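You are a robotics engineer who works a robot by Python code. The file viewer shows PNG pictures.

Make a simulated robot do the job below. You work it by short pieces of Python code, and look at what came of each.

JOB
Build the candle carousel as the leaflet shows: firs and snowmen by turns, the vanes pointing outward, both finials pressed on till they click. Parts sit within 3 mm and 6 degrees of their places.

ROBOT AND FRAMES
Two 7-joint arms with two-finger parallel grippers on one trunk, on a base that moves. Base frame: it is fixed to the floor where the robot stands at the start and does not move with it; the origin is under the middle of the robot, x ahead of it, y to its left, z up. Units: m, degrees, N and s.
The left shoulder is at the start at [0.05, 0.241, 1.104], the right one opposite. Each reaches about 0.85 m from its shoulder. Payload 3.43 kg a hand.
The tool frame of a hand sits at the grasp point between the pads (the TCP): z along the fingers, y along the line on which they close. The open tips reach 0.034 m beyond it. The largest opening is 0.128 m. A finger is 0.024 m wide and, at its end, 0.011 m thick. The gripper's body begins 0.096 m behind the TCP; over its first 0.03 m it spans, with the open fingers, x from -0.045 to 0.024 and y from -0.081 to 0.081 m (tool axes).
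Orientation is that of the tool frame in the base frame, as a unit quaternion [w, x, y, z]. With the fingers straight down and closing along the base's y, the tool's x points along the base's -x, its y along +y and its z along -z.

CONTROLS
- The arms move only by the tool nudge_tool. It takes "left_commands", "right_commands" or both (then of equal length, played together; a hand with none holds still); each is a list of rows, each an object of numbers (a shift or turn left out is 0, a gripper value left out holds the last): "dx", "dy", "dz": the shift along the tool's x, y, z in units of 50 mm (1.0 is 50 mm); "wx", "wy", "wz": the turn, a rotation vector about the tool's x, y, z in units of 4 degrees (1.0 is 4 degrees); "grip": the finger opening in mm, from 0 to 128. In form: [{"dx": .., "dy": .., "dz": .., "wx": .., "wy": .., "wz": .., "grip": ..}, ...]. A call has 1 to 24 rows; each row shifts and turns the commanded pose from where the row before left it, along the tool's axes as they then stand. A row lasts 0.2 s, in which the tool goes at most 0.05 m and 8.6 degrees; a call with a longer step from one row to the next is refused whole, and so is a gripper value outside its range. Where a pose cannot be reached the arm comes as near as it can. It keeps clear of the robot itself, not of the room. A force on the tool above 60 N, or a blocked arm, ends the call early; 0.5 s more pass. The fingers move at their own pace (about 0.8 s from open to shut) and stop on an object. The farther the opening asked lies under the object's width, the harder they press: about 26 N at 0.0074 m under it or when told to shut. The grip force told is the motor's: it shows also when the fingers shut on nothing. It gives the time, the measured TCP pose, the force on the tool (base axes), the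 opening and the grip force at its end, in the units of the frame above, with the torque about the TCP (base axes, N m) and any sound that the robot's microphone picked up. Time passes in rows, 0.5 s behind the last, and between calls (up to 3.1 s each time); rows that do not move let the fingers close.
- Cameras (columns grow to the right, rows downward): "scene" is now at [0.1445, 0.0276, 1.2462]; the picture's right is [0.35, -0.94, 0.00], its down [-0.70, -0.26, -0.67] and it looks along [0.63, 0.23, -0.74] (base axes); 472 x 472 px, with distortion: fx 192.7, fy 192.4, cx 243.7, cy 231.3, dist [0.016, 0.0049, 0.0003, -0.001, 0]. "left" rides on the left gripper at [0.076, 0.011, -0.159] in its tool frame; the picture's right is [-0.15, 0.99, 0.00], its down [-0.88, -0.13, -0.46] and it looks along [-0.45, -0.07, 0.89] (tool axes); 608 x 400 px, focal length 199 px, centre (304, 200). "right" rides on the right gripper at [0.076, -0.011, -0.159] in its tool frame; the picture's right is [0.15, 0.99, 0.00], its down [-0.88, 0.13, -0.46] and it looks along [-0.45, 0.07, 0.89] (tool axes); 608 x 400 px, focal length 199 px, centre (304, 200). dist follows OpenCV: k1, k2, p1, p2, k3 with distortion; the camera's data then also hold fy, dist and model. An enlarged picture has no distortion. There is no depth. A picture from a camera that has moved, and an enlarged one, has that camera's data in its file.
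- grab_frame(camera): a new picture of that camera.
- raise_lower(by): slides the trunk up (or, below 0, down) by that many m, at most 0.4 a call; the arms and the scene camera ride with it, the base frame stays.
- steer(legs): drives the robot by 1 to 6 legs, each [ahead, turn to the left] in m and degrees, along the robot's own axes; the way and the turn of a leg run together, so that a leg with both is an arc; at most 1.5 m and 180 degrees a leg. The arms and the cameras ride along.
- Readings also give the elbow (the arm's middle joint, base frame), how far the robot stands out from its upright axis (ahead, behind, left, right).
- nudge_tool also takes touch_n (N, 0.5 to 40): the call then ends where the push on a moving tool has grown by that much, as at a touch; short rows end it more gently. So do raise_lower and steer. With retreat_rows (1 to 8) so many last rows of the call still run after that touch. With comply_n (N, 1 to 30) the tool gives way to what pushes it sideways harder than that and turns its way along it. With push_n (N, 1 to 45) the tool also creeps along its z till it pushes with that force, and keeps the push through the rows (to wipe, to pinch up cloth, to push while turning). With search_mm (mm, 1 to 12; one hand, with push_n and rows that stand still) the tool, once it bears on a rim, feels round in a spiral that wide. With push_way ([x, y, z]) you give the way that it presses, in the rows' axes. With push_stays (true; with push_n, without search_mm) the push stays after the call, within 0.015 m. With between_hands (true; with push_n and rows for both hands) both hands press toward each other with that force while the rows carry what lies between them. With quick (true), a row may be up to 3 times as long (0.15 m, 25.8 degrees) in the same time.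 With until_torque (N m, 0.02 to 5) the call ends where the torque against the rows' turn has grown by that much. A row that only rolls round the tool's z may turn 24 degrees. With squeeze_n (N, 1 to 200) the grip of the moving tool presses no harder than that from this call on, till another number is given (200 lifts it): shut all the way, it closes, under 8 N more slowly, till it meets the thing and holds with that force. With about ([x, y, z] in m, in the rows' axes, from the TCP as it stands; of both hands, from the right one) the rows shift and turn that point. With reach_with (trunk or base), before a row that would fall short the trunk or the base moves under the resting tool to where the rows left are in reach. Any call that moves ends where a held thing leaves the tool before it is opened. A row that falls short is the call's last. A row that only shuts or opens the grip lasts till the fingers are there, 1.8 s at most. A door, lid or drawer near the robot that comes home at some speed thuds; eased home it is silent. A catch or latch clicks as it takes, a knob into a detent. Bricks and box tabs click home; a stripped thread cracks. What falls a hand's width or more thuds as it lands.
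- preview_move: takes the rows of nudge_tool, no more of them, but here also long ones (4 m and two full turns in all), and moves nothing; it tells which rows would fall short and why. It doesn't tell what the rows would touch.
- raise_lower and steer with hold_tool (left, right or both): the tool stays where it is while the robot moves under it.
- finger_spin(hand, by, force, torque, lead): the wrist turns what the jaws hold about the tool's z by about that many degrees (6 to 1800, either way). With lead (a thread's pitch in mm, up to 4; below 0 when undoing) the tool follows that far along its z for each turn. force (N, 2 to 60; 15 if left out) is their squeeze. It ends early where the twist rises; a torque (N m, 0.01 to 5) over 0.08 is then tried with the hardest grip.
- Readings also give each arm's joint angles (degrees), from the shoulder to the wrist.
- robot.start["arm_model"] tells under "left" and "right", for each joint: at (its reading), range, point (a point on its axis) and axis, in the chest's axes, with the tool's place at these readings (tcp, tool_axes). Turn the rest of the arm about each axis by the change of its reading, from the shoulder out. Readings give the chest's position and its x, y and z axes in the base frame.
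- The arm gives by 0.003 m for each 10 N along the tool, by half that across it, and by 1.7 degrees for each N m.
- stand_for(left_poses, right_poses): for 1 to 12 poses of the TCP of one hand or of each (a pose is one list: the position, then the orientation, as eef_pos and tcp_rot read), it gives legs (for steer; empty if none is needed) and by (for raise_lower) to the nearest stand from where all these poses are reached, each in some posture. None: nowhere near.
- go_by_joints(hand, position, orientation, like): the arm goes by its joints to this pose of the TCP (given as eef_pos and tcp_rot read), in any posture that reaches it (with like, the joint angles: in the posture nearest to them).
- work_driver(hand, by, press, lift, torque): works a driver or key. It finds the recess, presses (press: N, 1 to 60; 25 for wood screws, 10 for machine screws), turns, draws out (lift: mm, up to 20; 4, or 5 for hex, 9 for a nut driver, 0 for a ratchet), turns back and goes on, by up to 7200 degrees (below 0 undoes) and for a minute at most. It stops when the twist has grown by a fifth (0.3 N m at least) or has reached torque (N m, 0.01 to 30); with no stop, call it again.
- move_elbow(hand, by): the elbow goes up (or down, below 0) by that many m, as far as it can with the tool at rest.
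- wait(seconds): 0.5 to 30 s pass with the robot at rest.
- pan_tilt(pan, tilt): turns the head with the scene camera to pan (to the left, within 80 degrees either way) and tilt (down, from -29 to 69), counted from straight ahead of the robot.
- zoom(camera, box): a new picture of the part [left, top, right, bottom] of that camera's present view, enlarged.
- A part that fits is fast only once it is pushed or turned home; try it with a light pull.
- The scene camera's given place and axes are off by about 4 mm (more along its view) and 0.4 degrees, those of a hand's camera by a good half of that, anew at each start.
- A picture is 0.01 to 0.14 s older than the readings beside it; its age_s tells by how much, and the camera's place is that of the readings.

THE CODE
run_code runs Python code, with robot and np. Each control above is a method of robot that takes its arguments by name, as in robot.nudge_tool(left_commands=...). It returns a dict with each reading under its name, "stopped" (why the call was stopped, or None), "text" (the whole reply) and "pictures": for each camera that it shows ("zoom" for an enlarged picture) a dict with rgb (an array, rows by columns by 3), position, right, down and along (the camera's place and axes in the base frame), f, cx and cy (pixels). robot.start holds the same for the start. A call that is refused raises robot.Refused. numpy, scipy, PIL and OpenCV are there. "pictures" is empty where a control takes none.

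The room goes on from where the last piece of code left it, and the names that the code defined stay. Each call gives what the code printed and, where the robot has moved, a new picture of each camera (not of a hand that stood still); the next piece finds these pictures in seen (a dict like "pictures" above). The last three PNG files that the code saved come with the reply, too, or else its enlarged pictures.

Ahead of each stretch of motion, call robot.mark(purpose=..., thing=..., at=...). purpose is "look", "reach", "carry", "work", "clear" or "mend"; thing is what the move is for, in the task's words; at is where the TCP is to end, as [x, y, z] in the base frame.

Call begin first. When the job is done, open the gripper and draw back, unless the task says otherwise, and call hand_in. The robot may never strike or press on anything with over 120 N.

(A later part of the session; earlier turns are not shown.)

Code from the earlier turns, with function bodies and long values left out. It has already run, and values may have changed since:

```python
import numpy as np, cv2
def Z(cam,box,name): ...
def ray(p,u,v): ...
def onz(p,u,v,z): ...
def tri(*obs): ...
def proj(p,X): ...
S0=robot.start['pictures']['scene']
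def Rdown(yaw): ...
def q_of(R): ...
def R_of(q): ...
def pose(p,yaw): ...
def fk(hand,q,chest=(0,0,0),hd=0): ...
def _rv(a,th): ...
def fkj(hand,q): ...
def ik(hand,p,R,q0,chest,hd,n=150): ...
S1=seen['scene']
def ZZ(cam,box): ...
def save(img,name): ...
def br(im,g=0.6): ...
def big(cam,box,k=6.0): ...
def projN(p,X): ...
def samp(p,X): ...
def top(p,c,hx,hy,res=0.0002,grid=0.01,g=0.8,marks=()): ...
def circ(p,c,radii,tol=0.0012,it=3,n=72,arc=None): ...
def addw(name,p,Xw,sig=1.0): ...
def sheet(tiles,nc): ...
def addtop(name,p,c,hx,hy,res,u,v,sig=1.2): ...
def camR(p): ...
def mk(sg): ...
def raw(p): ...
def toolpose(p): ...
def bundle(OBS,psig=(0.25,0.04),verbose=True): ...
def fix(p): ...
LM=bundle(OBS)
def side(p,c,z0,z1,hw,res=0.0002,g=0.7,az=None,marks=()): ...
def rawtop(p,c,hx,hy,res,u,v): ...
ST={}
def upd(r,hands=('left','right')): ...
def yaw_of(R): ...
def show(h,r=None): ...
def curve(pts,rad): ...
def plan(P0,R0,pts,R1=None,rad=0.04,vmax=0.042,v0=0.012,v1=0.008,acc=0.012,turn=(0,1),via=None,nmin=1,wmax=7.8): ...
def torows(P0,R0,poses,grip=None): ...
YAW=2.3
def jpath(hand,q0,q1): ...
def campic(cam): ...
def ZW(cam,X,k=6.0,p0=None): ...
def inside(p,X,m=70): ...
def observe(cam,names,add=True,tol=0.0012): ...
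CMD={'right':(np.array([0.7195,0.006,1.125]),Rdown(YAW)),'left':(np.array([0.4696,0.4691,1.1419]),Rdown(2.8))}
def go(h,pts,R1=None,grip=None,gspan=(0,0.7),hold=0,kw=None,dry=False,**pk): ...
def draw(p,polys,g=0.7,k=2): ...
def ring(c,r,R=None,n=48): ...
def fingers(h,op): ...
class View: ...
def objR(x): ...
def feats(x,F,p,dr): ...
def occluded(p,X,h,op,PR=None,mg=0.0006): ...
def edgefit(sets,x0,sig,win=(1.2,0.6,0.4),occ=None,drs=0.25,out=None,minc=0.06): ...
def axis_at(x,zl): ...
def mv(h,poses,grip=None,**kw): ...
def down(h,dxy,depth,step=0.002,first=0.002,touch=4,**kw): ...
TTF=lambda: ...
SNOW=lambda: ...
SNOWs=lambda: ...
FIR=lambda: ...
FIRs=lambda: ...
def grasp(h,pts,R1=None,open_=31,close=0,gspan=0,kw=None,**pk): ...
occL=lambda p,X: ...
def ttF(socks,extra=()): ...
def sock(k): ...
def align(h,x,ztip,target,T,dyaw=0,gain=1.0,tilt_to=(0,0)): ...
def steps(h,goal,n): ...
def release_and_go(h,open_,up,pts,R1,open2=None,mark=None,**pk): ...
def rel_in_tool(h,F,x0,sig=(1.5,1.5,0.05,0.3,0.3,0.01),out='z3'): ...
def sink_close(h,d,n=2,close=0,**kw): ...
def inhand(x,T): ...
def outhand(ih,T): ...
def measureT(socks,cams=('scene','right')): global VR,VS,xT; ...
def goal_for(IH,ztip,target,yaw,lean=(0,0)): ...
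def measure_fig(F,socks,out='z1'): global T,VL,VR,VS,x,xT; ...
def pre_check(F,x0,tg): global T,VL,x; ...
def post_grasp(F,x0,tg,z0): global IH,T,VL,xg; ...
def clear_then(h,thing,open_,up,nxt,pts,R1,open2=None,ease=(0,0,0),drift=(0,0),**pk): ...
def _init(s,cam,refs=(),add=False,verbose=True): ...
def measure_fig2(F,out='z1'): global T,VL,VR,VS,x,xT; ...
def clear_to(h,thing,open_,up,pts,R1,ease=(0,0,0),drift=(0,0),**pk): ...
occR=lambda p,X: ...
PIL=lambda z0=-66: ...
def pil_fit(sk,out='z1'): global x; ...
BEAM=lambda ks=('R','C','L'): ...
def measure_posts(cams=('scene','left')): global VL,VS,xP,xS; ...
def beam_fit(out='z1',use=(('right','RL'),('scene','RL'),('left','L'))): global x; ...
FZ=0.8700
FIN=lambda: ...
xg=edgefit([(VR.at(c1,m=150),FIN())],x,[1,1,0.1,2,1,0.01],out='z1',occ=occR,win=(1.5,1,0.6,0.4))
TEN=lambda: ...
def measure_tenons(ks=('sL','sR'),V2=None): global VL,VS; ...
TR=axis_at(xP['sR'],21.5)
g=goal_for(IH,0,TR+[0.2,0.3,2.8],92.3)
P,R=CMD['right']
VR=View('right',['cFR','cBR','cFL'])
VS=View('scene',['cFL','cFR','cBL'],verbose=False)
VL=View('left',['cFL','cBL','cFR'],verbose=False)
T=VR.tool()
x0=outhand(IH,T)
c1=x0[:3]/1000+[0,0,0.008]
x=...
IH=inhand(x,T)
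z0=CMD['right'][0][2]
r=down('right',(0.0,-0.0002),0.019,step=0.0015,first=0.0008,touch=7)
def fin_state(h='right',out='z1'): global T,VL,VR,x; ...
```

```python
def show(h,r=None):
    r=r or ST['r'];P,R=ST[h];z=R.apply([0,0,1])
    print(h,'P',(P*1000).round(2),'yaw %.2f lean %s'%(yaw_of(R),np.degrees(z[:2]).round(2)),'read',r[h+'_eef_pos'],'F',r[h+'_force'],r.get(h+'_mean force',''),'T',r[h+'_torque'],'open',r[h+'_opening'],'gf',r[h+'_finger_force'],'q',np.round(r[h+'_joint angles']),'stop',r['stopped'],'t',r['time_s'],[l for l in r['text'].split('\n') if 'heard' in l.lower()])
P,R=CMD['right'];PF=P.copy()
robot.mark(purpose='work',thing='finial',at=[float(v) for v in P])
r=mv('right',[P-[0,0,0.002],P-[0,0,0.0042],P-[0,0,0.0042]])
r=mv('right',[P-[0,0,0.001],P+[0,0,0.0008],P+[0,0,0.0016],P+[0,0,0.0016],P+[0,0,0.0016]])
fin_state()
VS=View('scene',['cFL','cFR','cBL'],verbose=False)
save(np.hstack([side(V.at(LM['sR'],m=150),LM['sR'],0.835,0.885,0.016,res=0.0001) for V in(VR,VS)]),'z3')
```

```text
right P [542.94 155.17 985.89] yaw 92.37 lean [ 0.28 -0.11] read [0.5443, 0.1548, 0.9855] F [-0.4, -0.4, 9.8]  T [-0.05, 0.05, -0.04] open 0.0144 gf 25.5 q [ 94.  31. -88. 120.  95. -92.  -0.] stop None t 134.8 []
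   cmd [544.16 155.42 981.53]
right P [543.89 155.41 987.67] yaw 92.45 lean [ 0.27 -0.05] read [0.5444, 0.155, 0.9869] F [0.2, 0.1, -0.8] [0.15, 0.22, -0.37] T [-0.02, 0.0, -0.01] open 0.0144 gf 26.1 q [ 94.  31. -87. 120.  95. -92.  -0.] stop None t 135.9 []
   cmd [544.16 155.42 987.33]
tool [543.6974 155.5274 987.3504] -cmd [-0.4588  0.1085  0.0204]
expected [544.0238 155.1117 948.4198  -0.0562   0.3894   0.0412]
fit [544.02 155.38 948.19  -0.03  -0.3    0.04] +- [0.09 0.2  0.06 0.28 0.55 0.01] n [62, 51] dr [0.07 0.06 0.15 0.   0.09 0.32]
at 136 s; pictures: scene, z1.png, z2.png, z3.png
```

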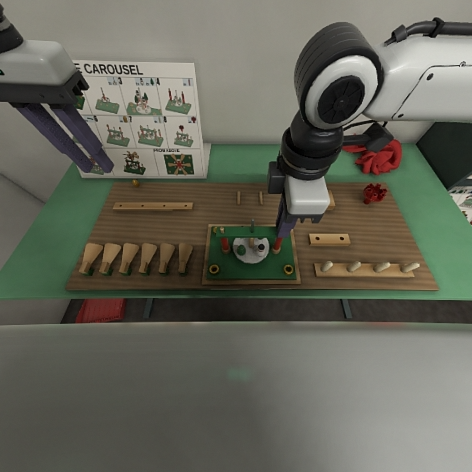

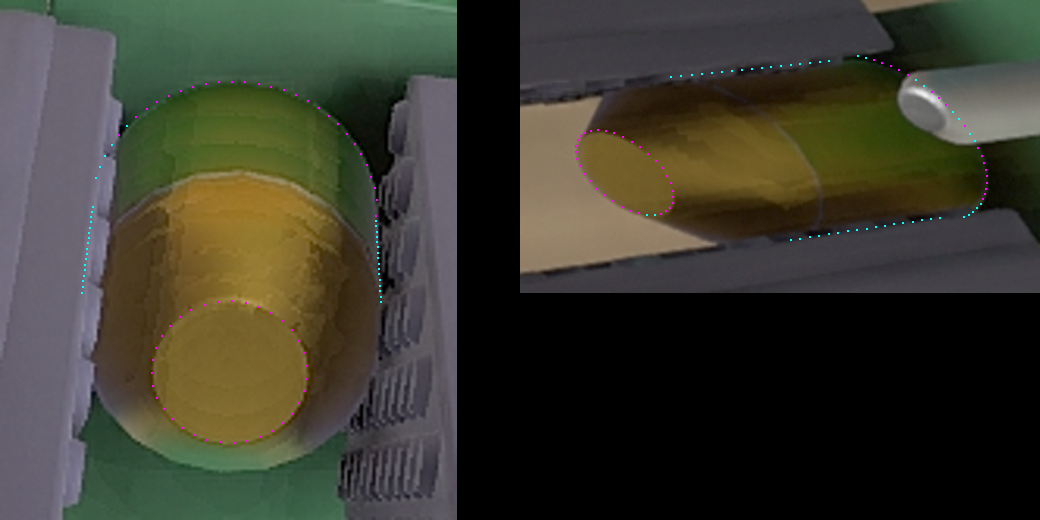

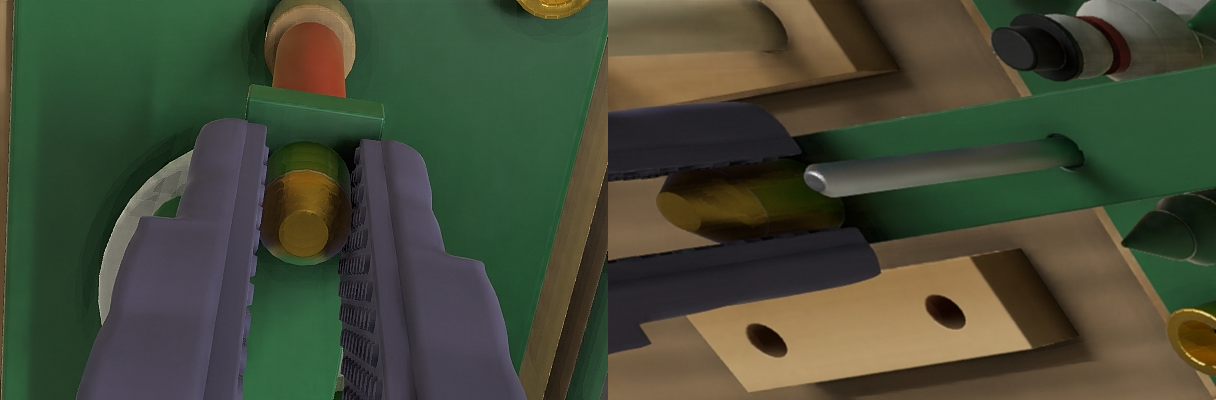

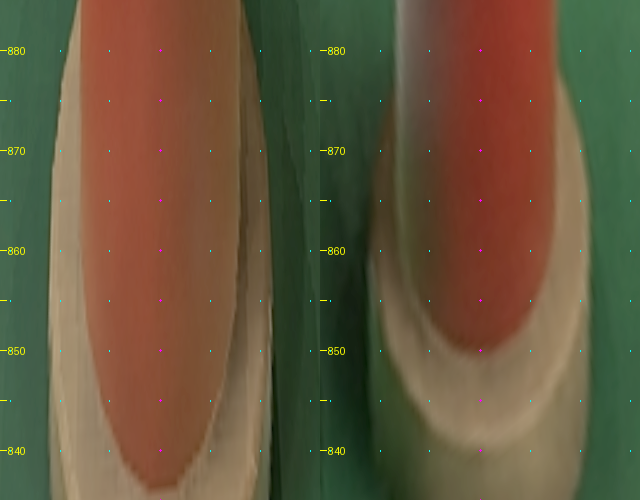

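```python
r=mv('right',[PF-[0,0.0002,0.0005],PF-[0,0.0003,0.0022],PF-[0,0.0003,0.0022]])
r=clear_to('right','finial',26,0.045,[(0.53,0.06,1.05),(0.52,-0.075,1.06)],Rdown(YAW),ease=(0,0,0.0018),rad=[0.022,0.05],turn=(0.2,1.0),v0=0.008,acc=0.008)
VR=View('right',['cFR','cBR','cFL']);VS=View('scene',['cFL','cFR','cBR'],verbose=False);VL=View('left',['cFL','cBL','cFR'],verbose=False)
c1=np.array([0.5443,0.1548,0.955])
xFR=edgefit([(V.at(c1,m=150),FIN()) for V in(VR,VS,VL)],[544.2,154.9,946,0,0,0],[1,1,1,1,1,0.01],out='z1')
save(np.hstack([side(V.at(LM['sR'],m=150),LM['sR'],0.835,0.885,0.016,res=0.0001) for V in(VR,VS)]),'z3')
```

```text
right P [544.38 155.46 985.19] yaw 92.45 lean [0.26 0.11] read [0.5434, 0.1556, 0.9854] F [0.0, 0.2, 4.8]  T [-0.05, 0.0, 0.04] open 0.0144 gf 26.4 q [ 94.  31. -87. 120.  95. -92.  -0.] stop None t 136.6 []
   cmd [544.16 155.12 983.53]
right P [ 518.74  -74.61 1059.21] yaw 2.20 lean [0.12 0.21] read [0.5202, -0.076, 1.0589] F [0.5, 0.4, 0.5]  T [-0.04, -0.01, -0.03] open 0.0257 gf 0.1 q [ 103.   78.  -80.  130.  107. -105.   56.] stop None t 141.1 []
   cmd [ 520.  -75. 1060.]
right resect [ 0.15 -0.05 -0.4   0.01 -0.02 -0.01] n 3 res px 0.27
fit [544.04 154.95 946.18   0.91  -0.21   0.  ] +- [0.07 0.09 0.06 0.25 0.33 0.01] n [80, 95, 90] dr [-0.15  0.05  0.09  0.08  0.13  0.12 -0.04 -0.17  0.21]
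at 141 s; pictures: scene, right, z1.png, z3.png
```

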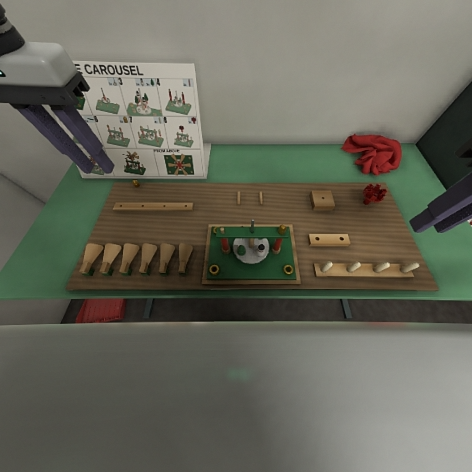

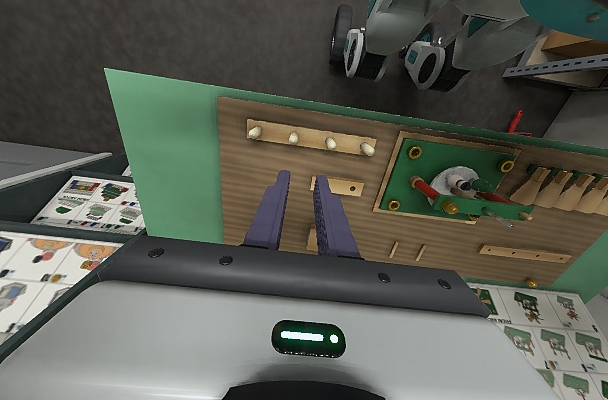

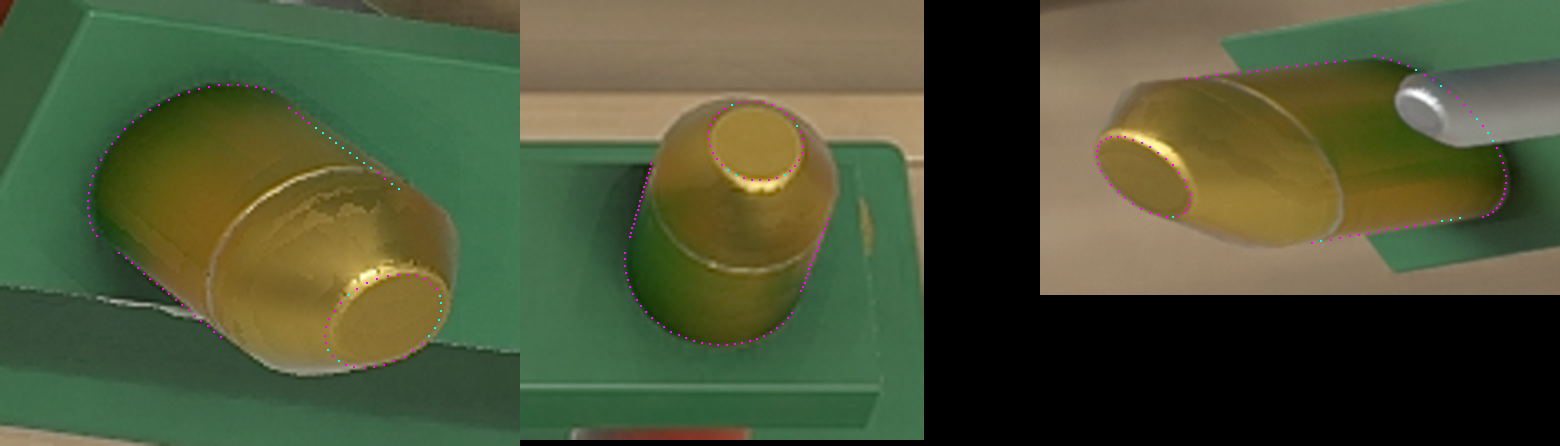

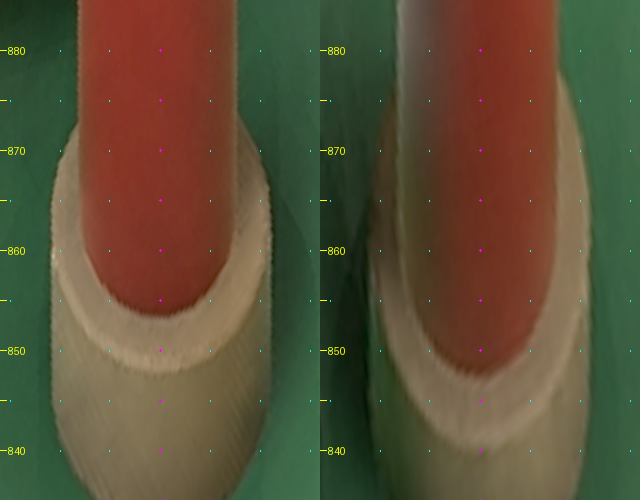

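```python
S=VS.p0;Lp0=VL.p0;Rp0=VR.p0
pa=ZZ('scene',[165,130,225,190]);pa['cam']='scene';VS.put(fix(pa))
pb=ZZ('right',[450,265,550,331]);pb['cam']='right';VR.put(fix(pb))
save(np.hstack([pa['rgb'],np.pad(pb['rgb'],((0,72),(0,0),(0,0)))]),'z1')
ql=ST['r']['left_joint angles'];CH=(np.array(ST['r']['chest position']),2.6)
for p in((0.765,0.5968,0.87),(0.765,0.5968,0.97)):
    q,e,el=ik('left',p,Rdown(YAW),ql,*CH);print(q.round(),e,el)
tg=np.r_[0.765,0.5968,FZ]
ps=go('left',[tg+[-0.004,0,0.11],tg+[0,0,0.012]],Rdown(YAW),rad=0.07,dry=True)
```

```text
[  83.   38.  -94.   56.  -90.   80. -163.] 0.034583778024592345 [0.4744 0.6537 1.1584]
[  93.   40.  -92.   58.  -88.   91. -162.] 0.008206693667435063 [0.4711 0.6602 1.2015]
9 rows every row is in reach
at 141 s; pictures: scene, z1.png
```

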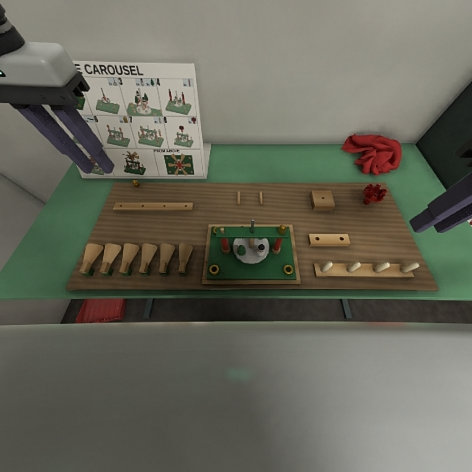

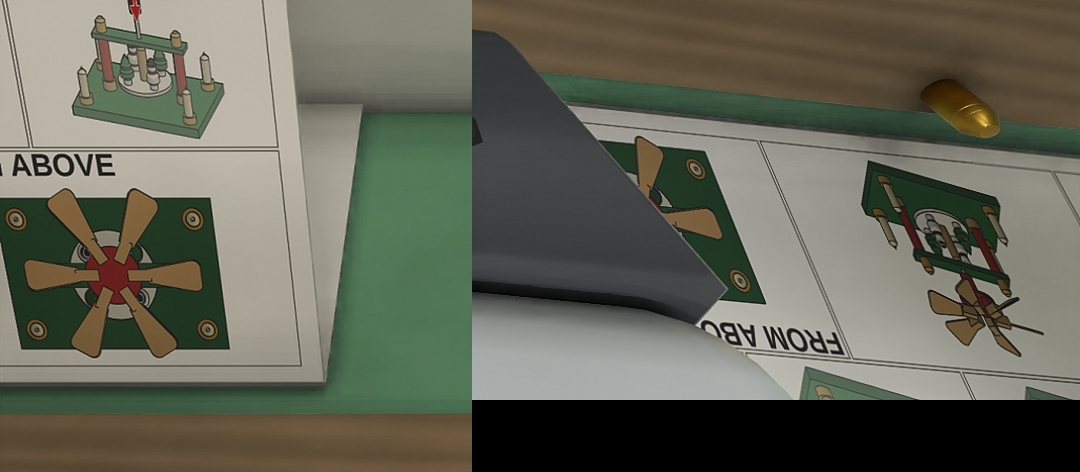

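```python
print(tri((pa,37,329),(pb,696-472,168)),tri((pa,16,219),(pb,738-472,281)))
print('top corner',tri((S0,230,77),(S1,196,65)))
```

```text
(array([0.8193, 0.4983, 0.8454]), [0.1, 0.1]) (array([0.8431, 0.5   , 0.8832]), [0.3, 0.3])
top corner (array([0.9619, 0.383 , 1.0939]), [0.0, 0.0])
at 141 s; pictures: none, as the robot has not moved
```

```python
robot.mark(purpose='reach',thing='finial',at=[float(v) for v in tg])
r=go('left',[tg+[-0.004,0,0.11],tg+[0,0,0.013]],Rdown(8),rad=0.07,v0=0.01,acc=0.008,v1=0.005,hold=1,grip=31)
VL=View('left');T=VL.tool();print('tool',T[0]*1000,'-cmd',(T[0]-CMD['left'][0])*1000)
c2=np.r_[0.765,0.5968,0.843]
x=edgefit([(VL.at(c2,m=150),FIN())],[765,596.8,831.8,0,0,0],[3,3,0.05,0.05,0.05,0.01],out='z1',occ=occL,win=(2.5,1.5,0.8,0.4));print(inhand(x,T)[0])
VS=View('scene',['cFL','cFR','cBR'],verbose=False)
save(VS.at(c2,m=200)['rgb'],'z2')
```

```text
left P [764.66 597.52 882.18] yaw 7.83 lean [-0.17  0.02] read [0.7653, 0.5961, 0.8823] F [-0.3, 0.3, 0.7]  T [0.02, -0.01, -0.05] open 0.0316 gf 0.1 q [  84.   39.  -92.   57.  -91.   82. -157.] stop None t 143.5 []
   cmd [765.  596.8 883. ] cam-cmd [-0.34  0.72 -0.82] read-cmd [ 0.3 -0.7 -0.7] rows 11
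tool [764.6588 597.5164 882.179 ] -cmd [-0.3412  0.7164 -0.821 ]
fit [765.39 599.28 831.8    0.    -0.    -0.  ] +- [0.08 0.03 0.05 0.05 0.05 0.01] n [95] dr [0.05 0.14 0.04]
[-1.1093  1.6106 50.3768]
at 144 s; pictures: scene, left, z1.png, z2.png
```

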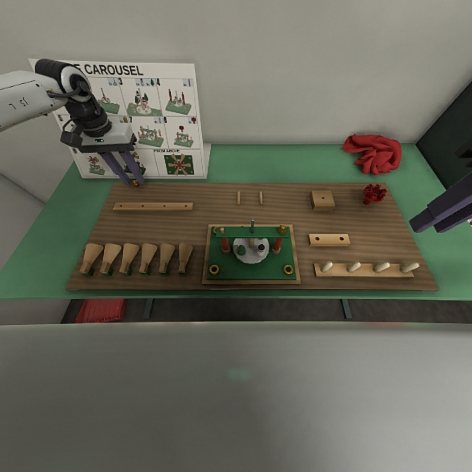

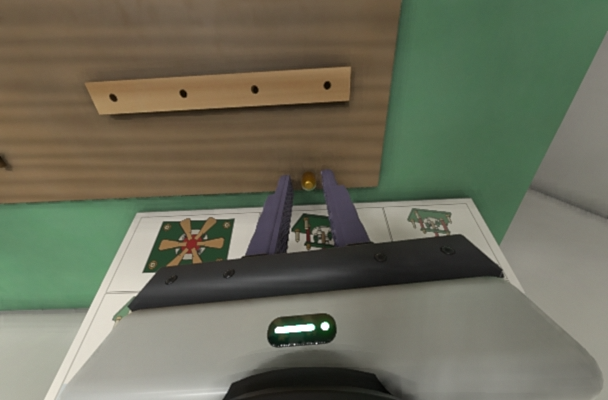

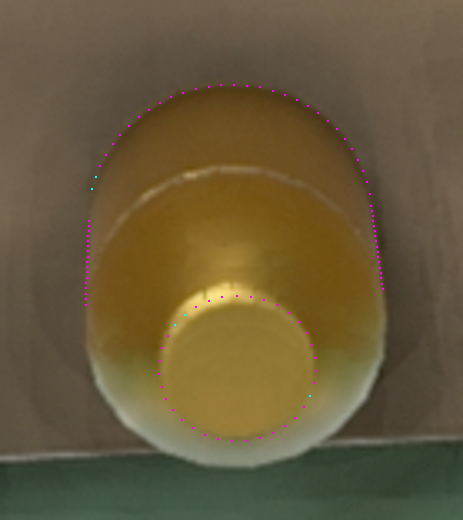

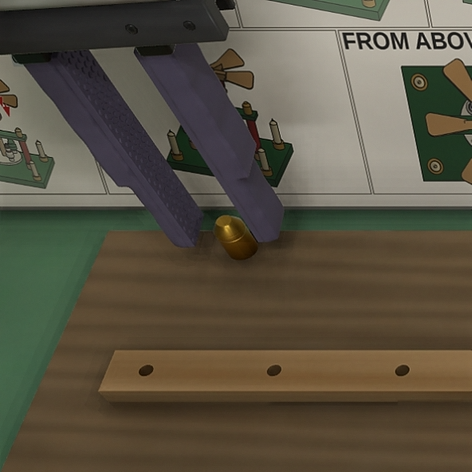

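```python
r=sink_close('left',(0.0006,0.0016,-0.012))
VL=View('left');T=VL.tool();Tz=(T[0][2]+r['left_eef_pos'][2]+CMD['left'][0][2]-0.0003)/3;print(T[0]*1000,Tz)
xg=edgefit([(VL.at(c2,m=150),FIN())],[x[0],x[1],831.7+(T[0][2]-Tz)*1000,0,0,0],[2,2,0.05,0.5,3,0.01],out='z1',occ=occL,win=(2,1.2,0.6,0.4));IH=inhand(xg,T);print(IH[0])
measure_tenons(('sL',),V2=View('right',['cFR','cBR','cFL'],verbose=False))
TL=axis_at(xP['sL'],21.5)
g=goal_for(IH,0,TL+[0.5,0.2,3.0],YAW);print(g[0])
```

```text
left P [764.97 597.98 870.88] yaw 8.19 lean [-0.09  0.12] read [0.765, 0.5979, 0.8698] F [0.2, -0.2, 0.6] [0.06, 0.29, 0.09] T [0.0, 0.0, 0.0] open 0.0152 gf 25.9 q [  82.   38.  -92.   56.  -91.   81. -157.] stop None t 144.9 []
   cmd [765.6 598.4 871. ]
[764.9724 597.9832 870.8802] 0.8704600756831748
fit [766.33 598.1  832.12  -0.02   0.19  -0.  ] +- [0.15 0.11 0.05 0.41 0.32 0.01] n [66] dr [0.06 0.13 0.06]
[-1.4043 -0.169  38.7576]
fit [538.67 282.58 938.41  -0.01  -0.12  -0.  ] +- [0.13 0.07 0.2  0.45 0.14 0.01] n [154, 37] dr [-0.07 -0.05  0.19  0.03  0.15]
sL tenon top [538.6677 282.5355 959.9058]
[0.5378 0.2826 1.0017]
at 145 s; pictures: scene, left, z1.png, z2.png
```

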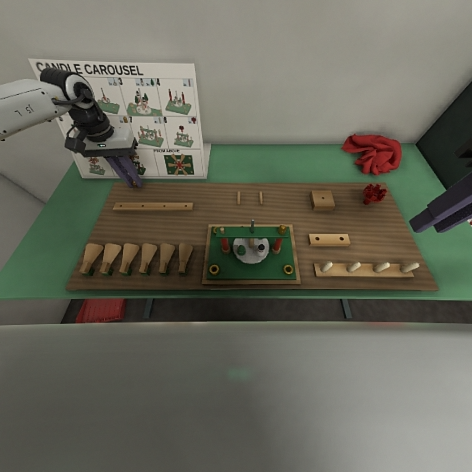

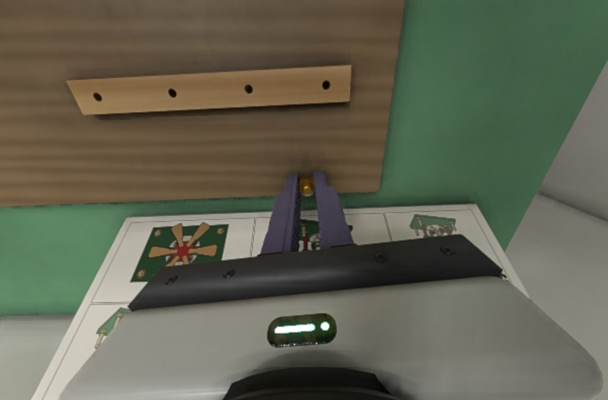

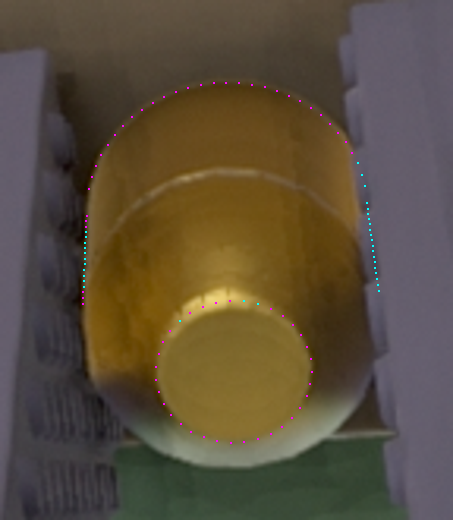

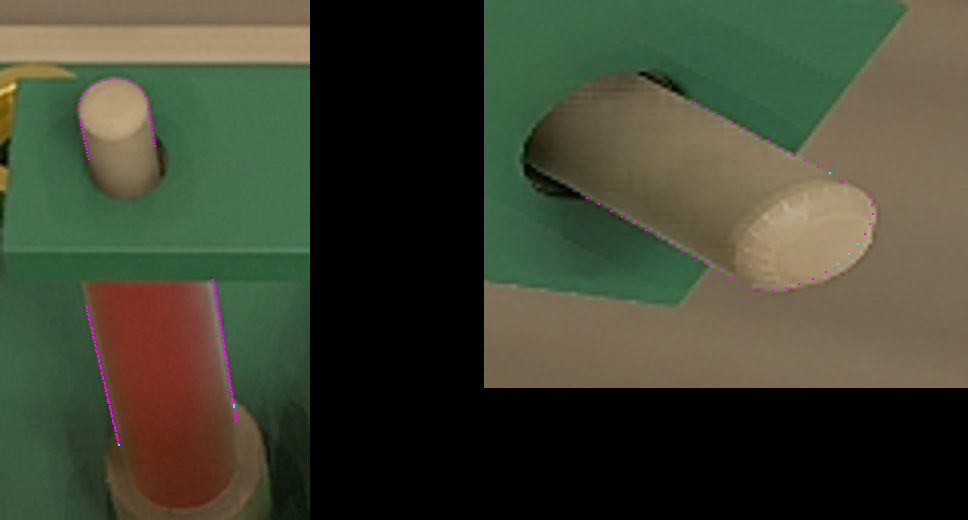

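```python
robot.mark(purpose='carry',thing='finial',at=[float(v) for v in g[0]-[0,0,0.016]])
P,R=CMD['left']
r=go('left',[P+[0,0,0.12],np.r_[g[0][:2]+[0.03,0.04],1.03],np.r_[g[0][:2],1.022],g[0]],g[1],rad=[0.1,0.04,0.016],turn=(0.2,0.8),v0=0.006,acc=0.008,vmax=0.04,v1=0.004,hold=1)
def fin_state2(out='z1',zs=0.5):
    global VR,VL,VS,T,x
    VL=View('left',['cFL','cBL','cFR'],verbose=False);VS=View('scene',['cFL','cFR','cBR'],verbose=False);VR=View('right',['cFR','cBR','cFL'],verbose=False);T=VL.tool();print('tool',T[0]*1000,'-cmd',(T[0]-CMD['left'][0])*1000)
    x0=outhand(IH,T);print('expected',x0);c1=x0[:3]/1000+[0,0,0.008]
    x=edgefit([(VL.at(c1,m=150),FIN()),(VS.at(c1,m=150),FIN())],x0,[0.7,0.7,zs,0.5,1,0.01],out=out,occ=occL,win=(1.2,0.8,0.5,0.4))
    save(sheet([V.at(c1,m=150)['rgb'] for V in(VL,VR,VS)],2),'z2')
fin_state2();print(TL)
```

```text
left P [ 537.61  281.98 1001.85] yaw 2.51 lean [-0.08  0.41] read [0.5364, 0.2821, 1.001] F [0.3, 0.2, 0.2]  T [0.0, -0.01, -0.03] open 0.0152 gf 25.8 q [ 99.  23. -90. 115. -81.  90. -88.] stop None t 148.9 []
   cmd [ 537.81  282.63 1001.67] cam-cmd [-0.21 -0.65  0.18] read-cmd [-1.41 -0.53 -0.67] rows 18
tool [ 537.2143  281.9081 1001.9509] -cmd [-0.5977 -0.7218  0.2855]
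expected [538.5565 282.0705 963.1911   0.0194  -0.076   -5.6684]
fit [538.28 282.22 963.34   0.04  -0.46  -5.67] +- [0.21 0.08 0.34 0.39 0.24 0.01] n [75, 65] dr [0.11 0.14 0.08 0.09 0.12 0.09]
[538.6677 282.5355 959.9058]
at 149 s; pictures: scene, left, z1.png, z2.png
```

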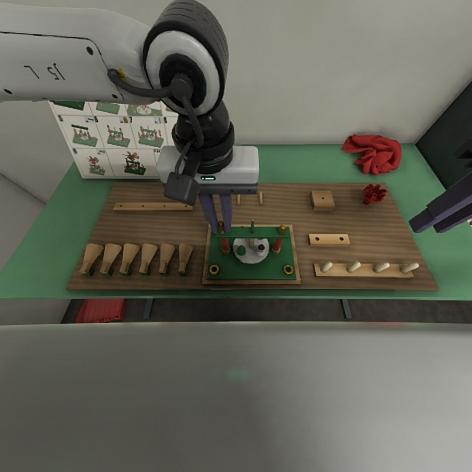

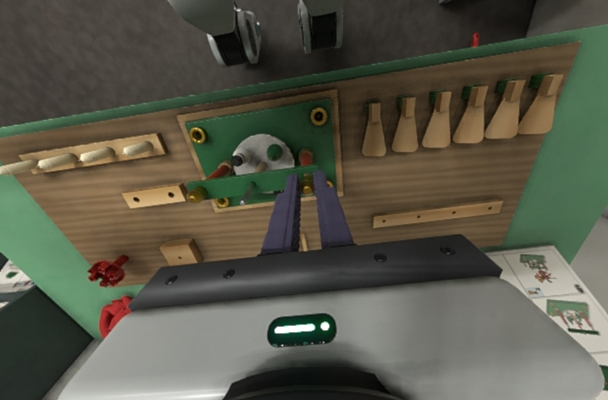

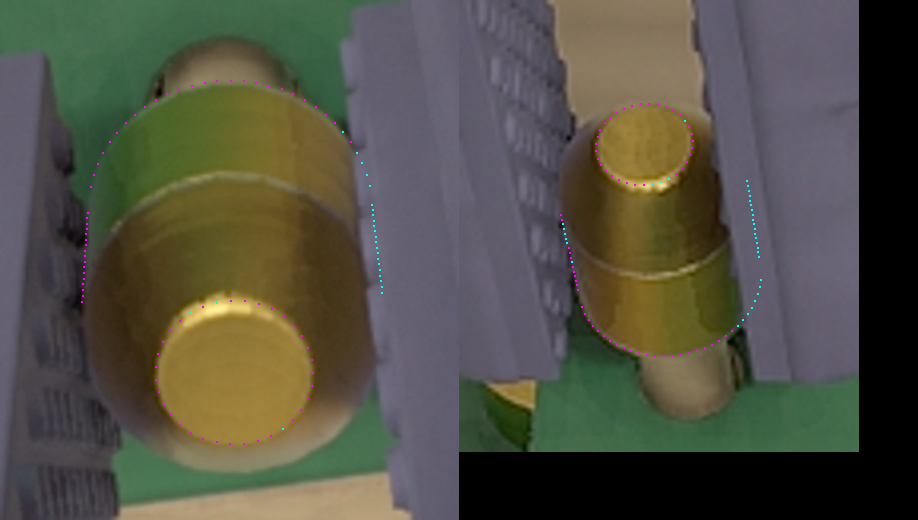

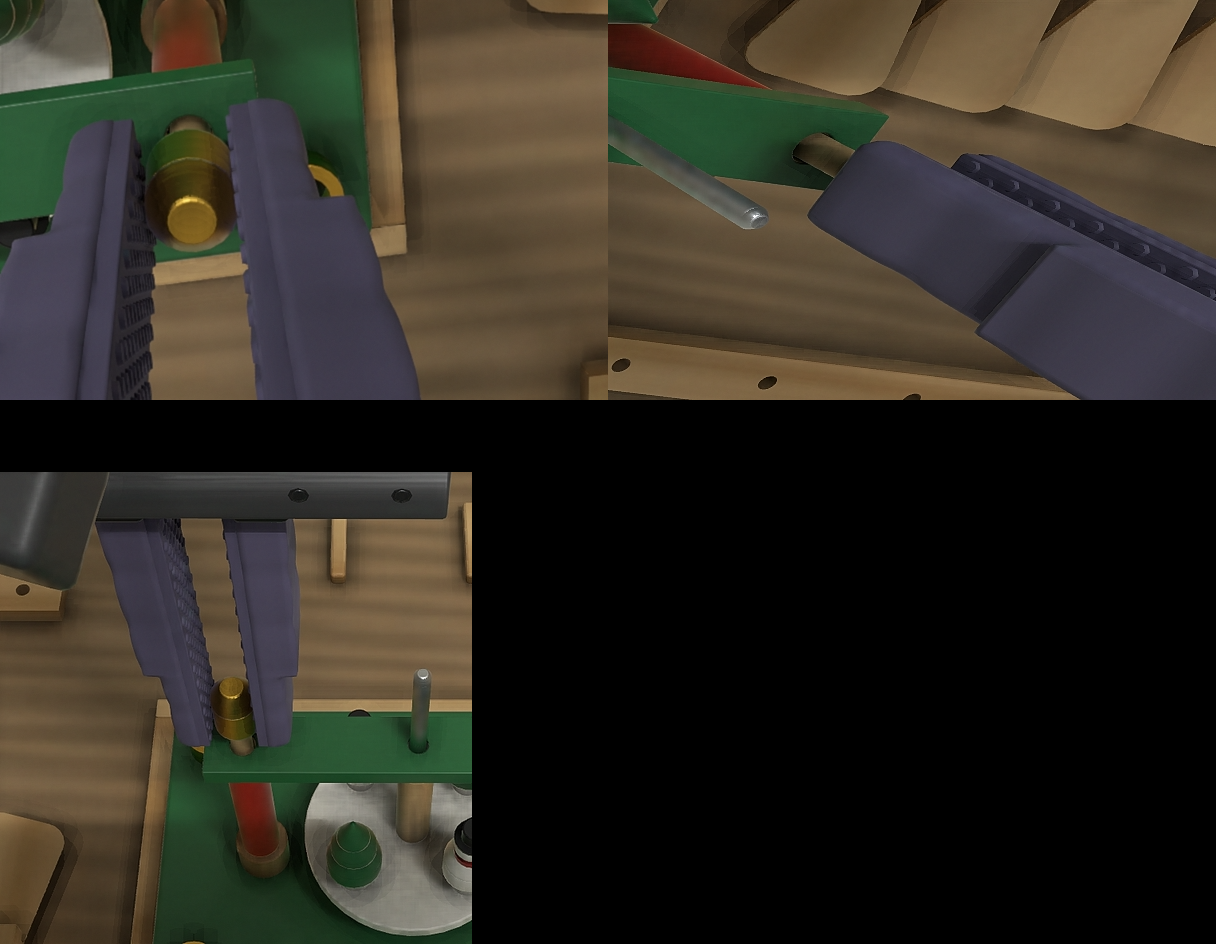

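```python
IH=inhand(x,T)
robot.mark(purpose='work',thing='finial',at=[float(v) for v in CMD['left'][0]-[0,0,0.017]])
z0=CMD['left'][0][2]
r=down('left',(0.0003,0.0001),0.0218,step=0.0015,first=0.0008,touch=12)
print('sank',(z0-CMD['left'][0][2])*1000)
fin_state2(zs=1.0)
```

```text
left P [537.96 282.64 984.93] yaw 2.51 lean [-0.24  0.4 ] read [0.5386, 0.2816, 0.9846] F [-1.3, 1.3, 10.7]  T [0.04, 0.11, 0.02] open 0.0152 gf 26.4 q [ 97.  23. -91. 115. -84.  89. -88.] stop None t 152.1 ['heard: snap']
   cmd [538.11 282.73 979.87]
sank 21.80000000000004
tool [538.5343 281.8277 984.9597] -cmd [ 0.4222 -0.9022  5.0943]
expected [539.53   282.1095 946.3458   0.1449  -0.416   -5.6634]
fit [539.64 281.92 946.34   0.02   0.04  -5.66] +- [0.24 0.08 0.46 0.37 0.23 0.01] n [76, 67] dr [-0.01  0.13 -0.03 -0.12  0.11  0.07]
at 152 s; pictures: scene, left, z1.png, z2.png
```

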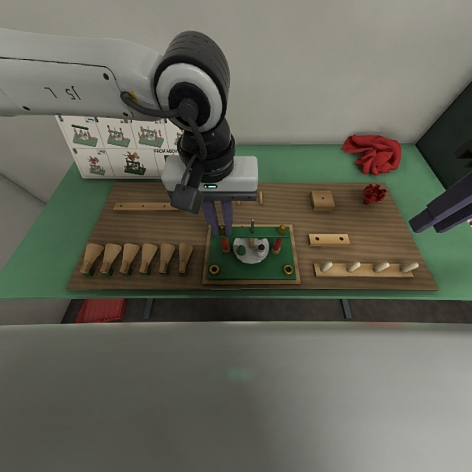

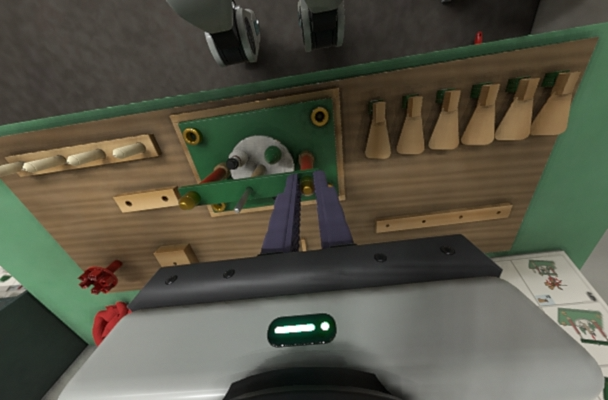

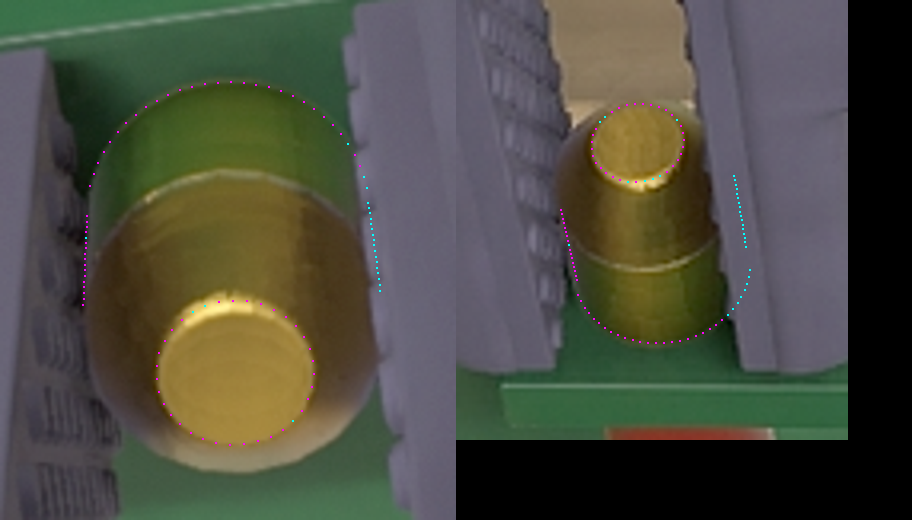

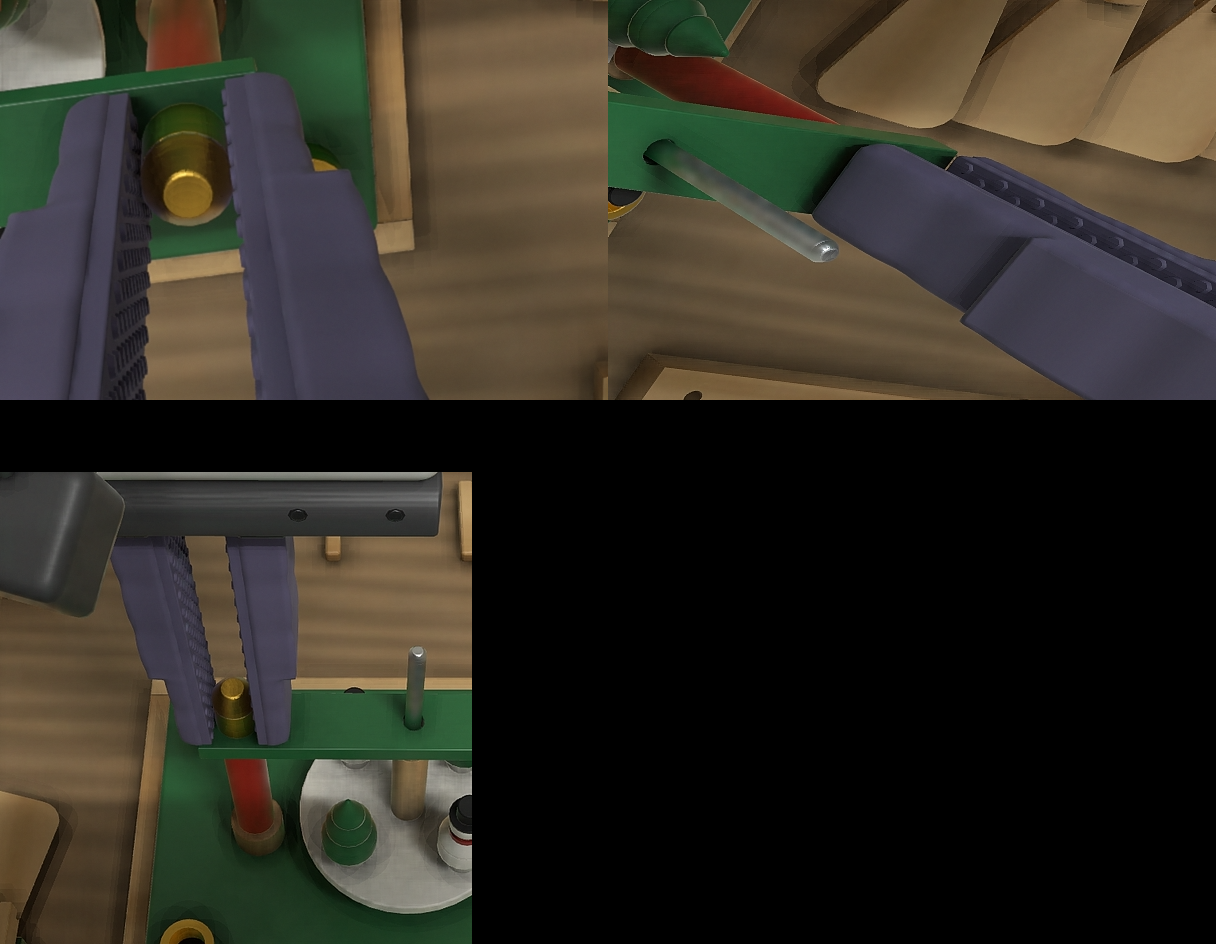

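```python
a=side(VS.at(LM['sL'],m=150),LM['sL'],0.835,0.885,0.016,res=0.0001)
P,R=CMD['left'];PF=np.r_[P[:2],0.9847]
r=mv('left',[PF-[0,0,0.002],PF+[0,0,0.0005],PF+[0,0,0.0018],PF+[0,0,0.0018]])
VS=View('scene',['cFL','cFR','cBR'],verbose=False)
save(np.hstack([a,side(VS.at(LM['sL'],m=150),LM['sL'],0.835,0.885,0.016,res=0.0001)]),'z1')
```

```text
left P [539.56 282.12 986.78] yaw 2.48 lean [-0.05  0.37] read [0.5382, 0.2818, 0.9871] F [-0.6, 1.1, -1.1]  T [-0.04, 0.03, 0.0] open 0.0152 gf 25.7 q [ 97.  23. -91. 115. -83.  89. -88.] stop None t 153.0 []
   cmd [538.11 282.73 986.5 ]
at 153 s; pictures: scene, z1.png
```

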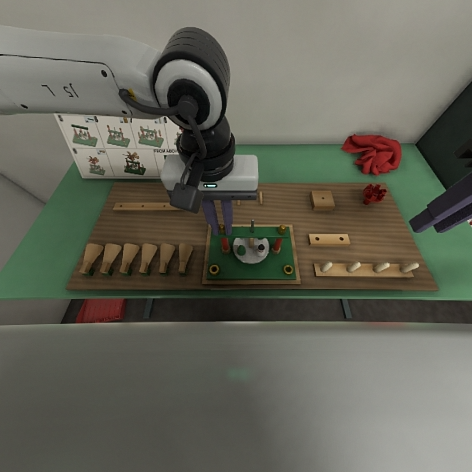

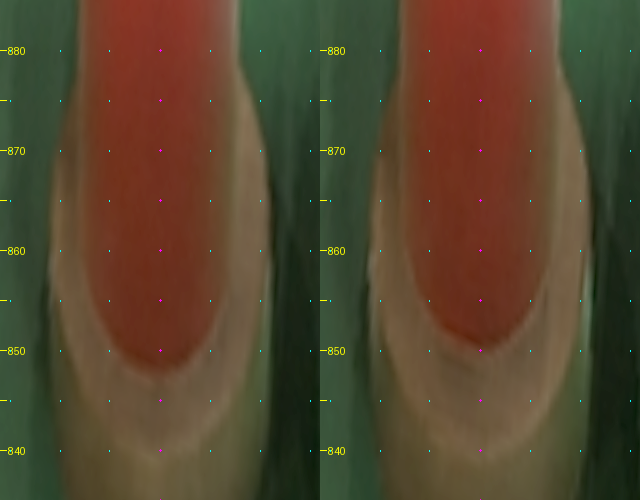

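```python
r=mv('left',[PF+[-0.0005,0.0002,-0.0005],PF+[-0.0006,0.0003,-0.0024],PF+[-0.0006,0.0003,-0.0024]])
r=clear_to('left','finial',26,0.05,[(0.535,0.40,1.06),(0.53,0.535,1.07)],Rdown(YAW),ease=(0,0,0.002),rad=[0.022,0.05],v0=0.008,acc=0.008)
VR=View('right',['cFR','cBR','cFL']);VS=View('scene',['cFL','cFR','cBR'],verbose=False);VL=View('left',['cFL','cBL','cFR'])
c1=np.array([0.5388,0.2824,0.955])
xFL=edgefit([(V.at(c1,m=150),FIN()) for V in(VR,VS,VL)],[538.8,282.5,946,0,0,0],[1,1,1,1,1,0.01],out='z1')
# candle: local z=0 at its foot
CAN=lambda z0=16:[('cyl',z0,49,7.0),('cyl',51,56,6.2,2.6)]
xC={}
for i in range(1,5):
    w=LM['wick%d'%i];c1=np.r_[w[:2],0.868]
    xC[i]=edgefit([(V.at(c1,m=150),CAN()[:1]) for V in(VR,VS,VL)],[w[0]*1000,w[1]*1000,832,0,0,0],[1.5,1.5,0.01,2,2,0.01],out={1:'z2',4:'z3'}.get(i),win=(1.5,1,0.5,0.4))
    print(i,axis_at(xC[i],40),w*1000)
```

```text
left P [537.88 282.62 985.06] yaw 2.48 lean [-0.08  0.23] read [0.5372, 0.2826, 0.985] F [-0.6, -0.9, 4.5]  T [-0.08, 0.01, -0.03] open 0.0152 gf 26.0 q [ 97.  23. -91. 115. -84.  89. -88.] stop None t 153.7 []
   cmd [537.51 283.03 982.3 ]
left P [ 529.54  534.47 1069.33] yaw 2.36 lean [ 0.05 -0.39] read [0.53, 0.5353, 1.0702] F [0.2, 0.4, -0.3]  T [-0.03, 0.03, 0.03] open 0.0263 gf 0.1 q [ 101.   69.  -79.  122.  -74.  106. -124.] stop None t 157.1 []
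   cmd [ 530.  535. 1070.]
right resect [ 0.02  0.32 -0.04 -0.    0.    0.02] n 3 res px 0.1
left resect [-0.06  0.17  0.51  0.02 -0.   -0.06] n 3 res px 0.51
fit [538.93 282.72 946.05  -0.29  -0.31  -0.  ] +- [0.06 0.08 0.06 0.27 0.29 0.01] n [82, 90, 84] dr [ 0.05  0.11  0.07  0.1   0.13 -0.09  0.08  0.16 -0.06]
fit [498.99  36.9  832.    -0.03  -0.02  -0.  ] +- [0.08 0.18 0.01 0.14 0.29 0.01] n [94, 90, 94] dr [-0.06  0.01 -0.05]
1 [498.9703  36.8933 872.    ] [499.3515  35.8719 892.86  ]
fit [501.62 -27.92 832.     0.04   0.01   0.  ] +- [0.1  0.14 0.01 0.16 0.24 0.01] n [94, 89, 87] dr [-0.04 -0.01 -0.06]
2 [501.6547 -27.9104 872.    ] [501.7677 -28.7646 892.7854]
fit [504.55 -92.72 832.    -0.21   0.06   0.  ] +- [0.18 0.13 0.01 0.3  0.21 0.01] n [94, 89, 0] dr [-0.05 -0.05  0.  ]
3 [504.4088 -92.6746 871.9997] [504.2954 -93.2904 892.9317]
fit [ 507.15 -157.52  832.     -0.01   -0.17    0.  ] +- [0.29 0.41 0.01 0.48 0.66 0.01] n [94, 93, 0] dr [-0.02  0.    0.  ]
Traceback (most recent call last):
  File "code91", line 12, in <module>
    xC[i]=edgefit([(V.at(c1,m=150),CAN()[:1]) for V in(VR,VS,VL)],[w[0]*1000,w[1]*1000,832,0,0,0],[1.5,1.5,0.01,2,2,0.01],out={1:'z2',4:'z3'}.get(i),win=(1.5,1,0.5,0.4))
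          ~~~~~~~^^^^^^^^^^^^^^^^^^^^^^^^^^^^^^^^^^^^^^^^^^^^^^^^^^^^^^^^^^^^^^^^^^^^^^^^^^^^^^^^^^^^^^^^^^^^^^^^^^^^^^^^^^^^^^^^^^^^^^^^^^^^^^^^^^^^^^^^^^^^^^^^^^^^^^^^
  File "code32", line 97, in edgefit
    im=Image.fromarray(br(p['rgb'][t:b,l:r_],0.7)).resize((int((r_-l)*k),int((b-t)*k)),Image.BICUBIC);d=ImageDraw.Draw(im)
ValueError: height and width must be > 0
at 157 s; pictures: scene, left, z1.png, z2.png
```

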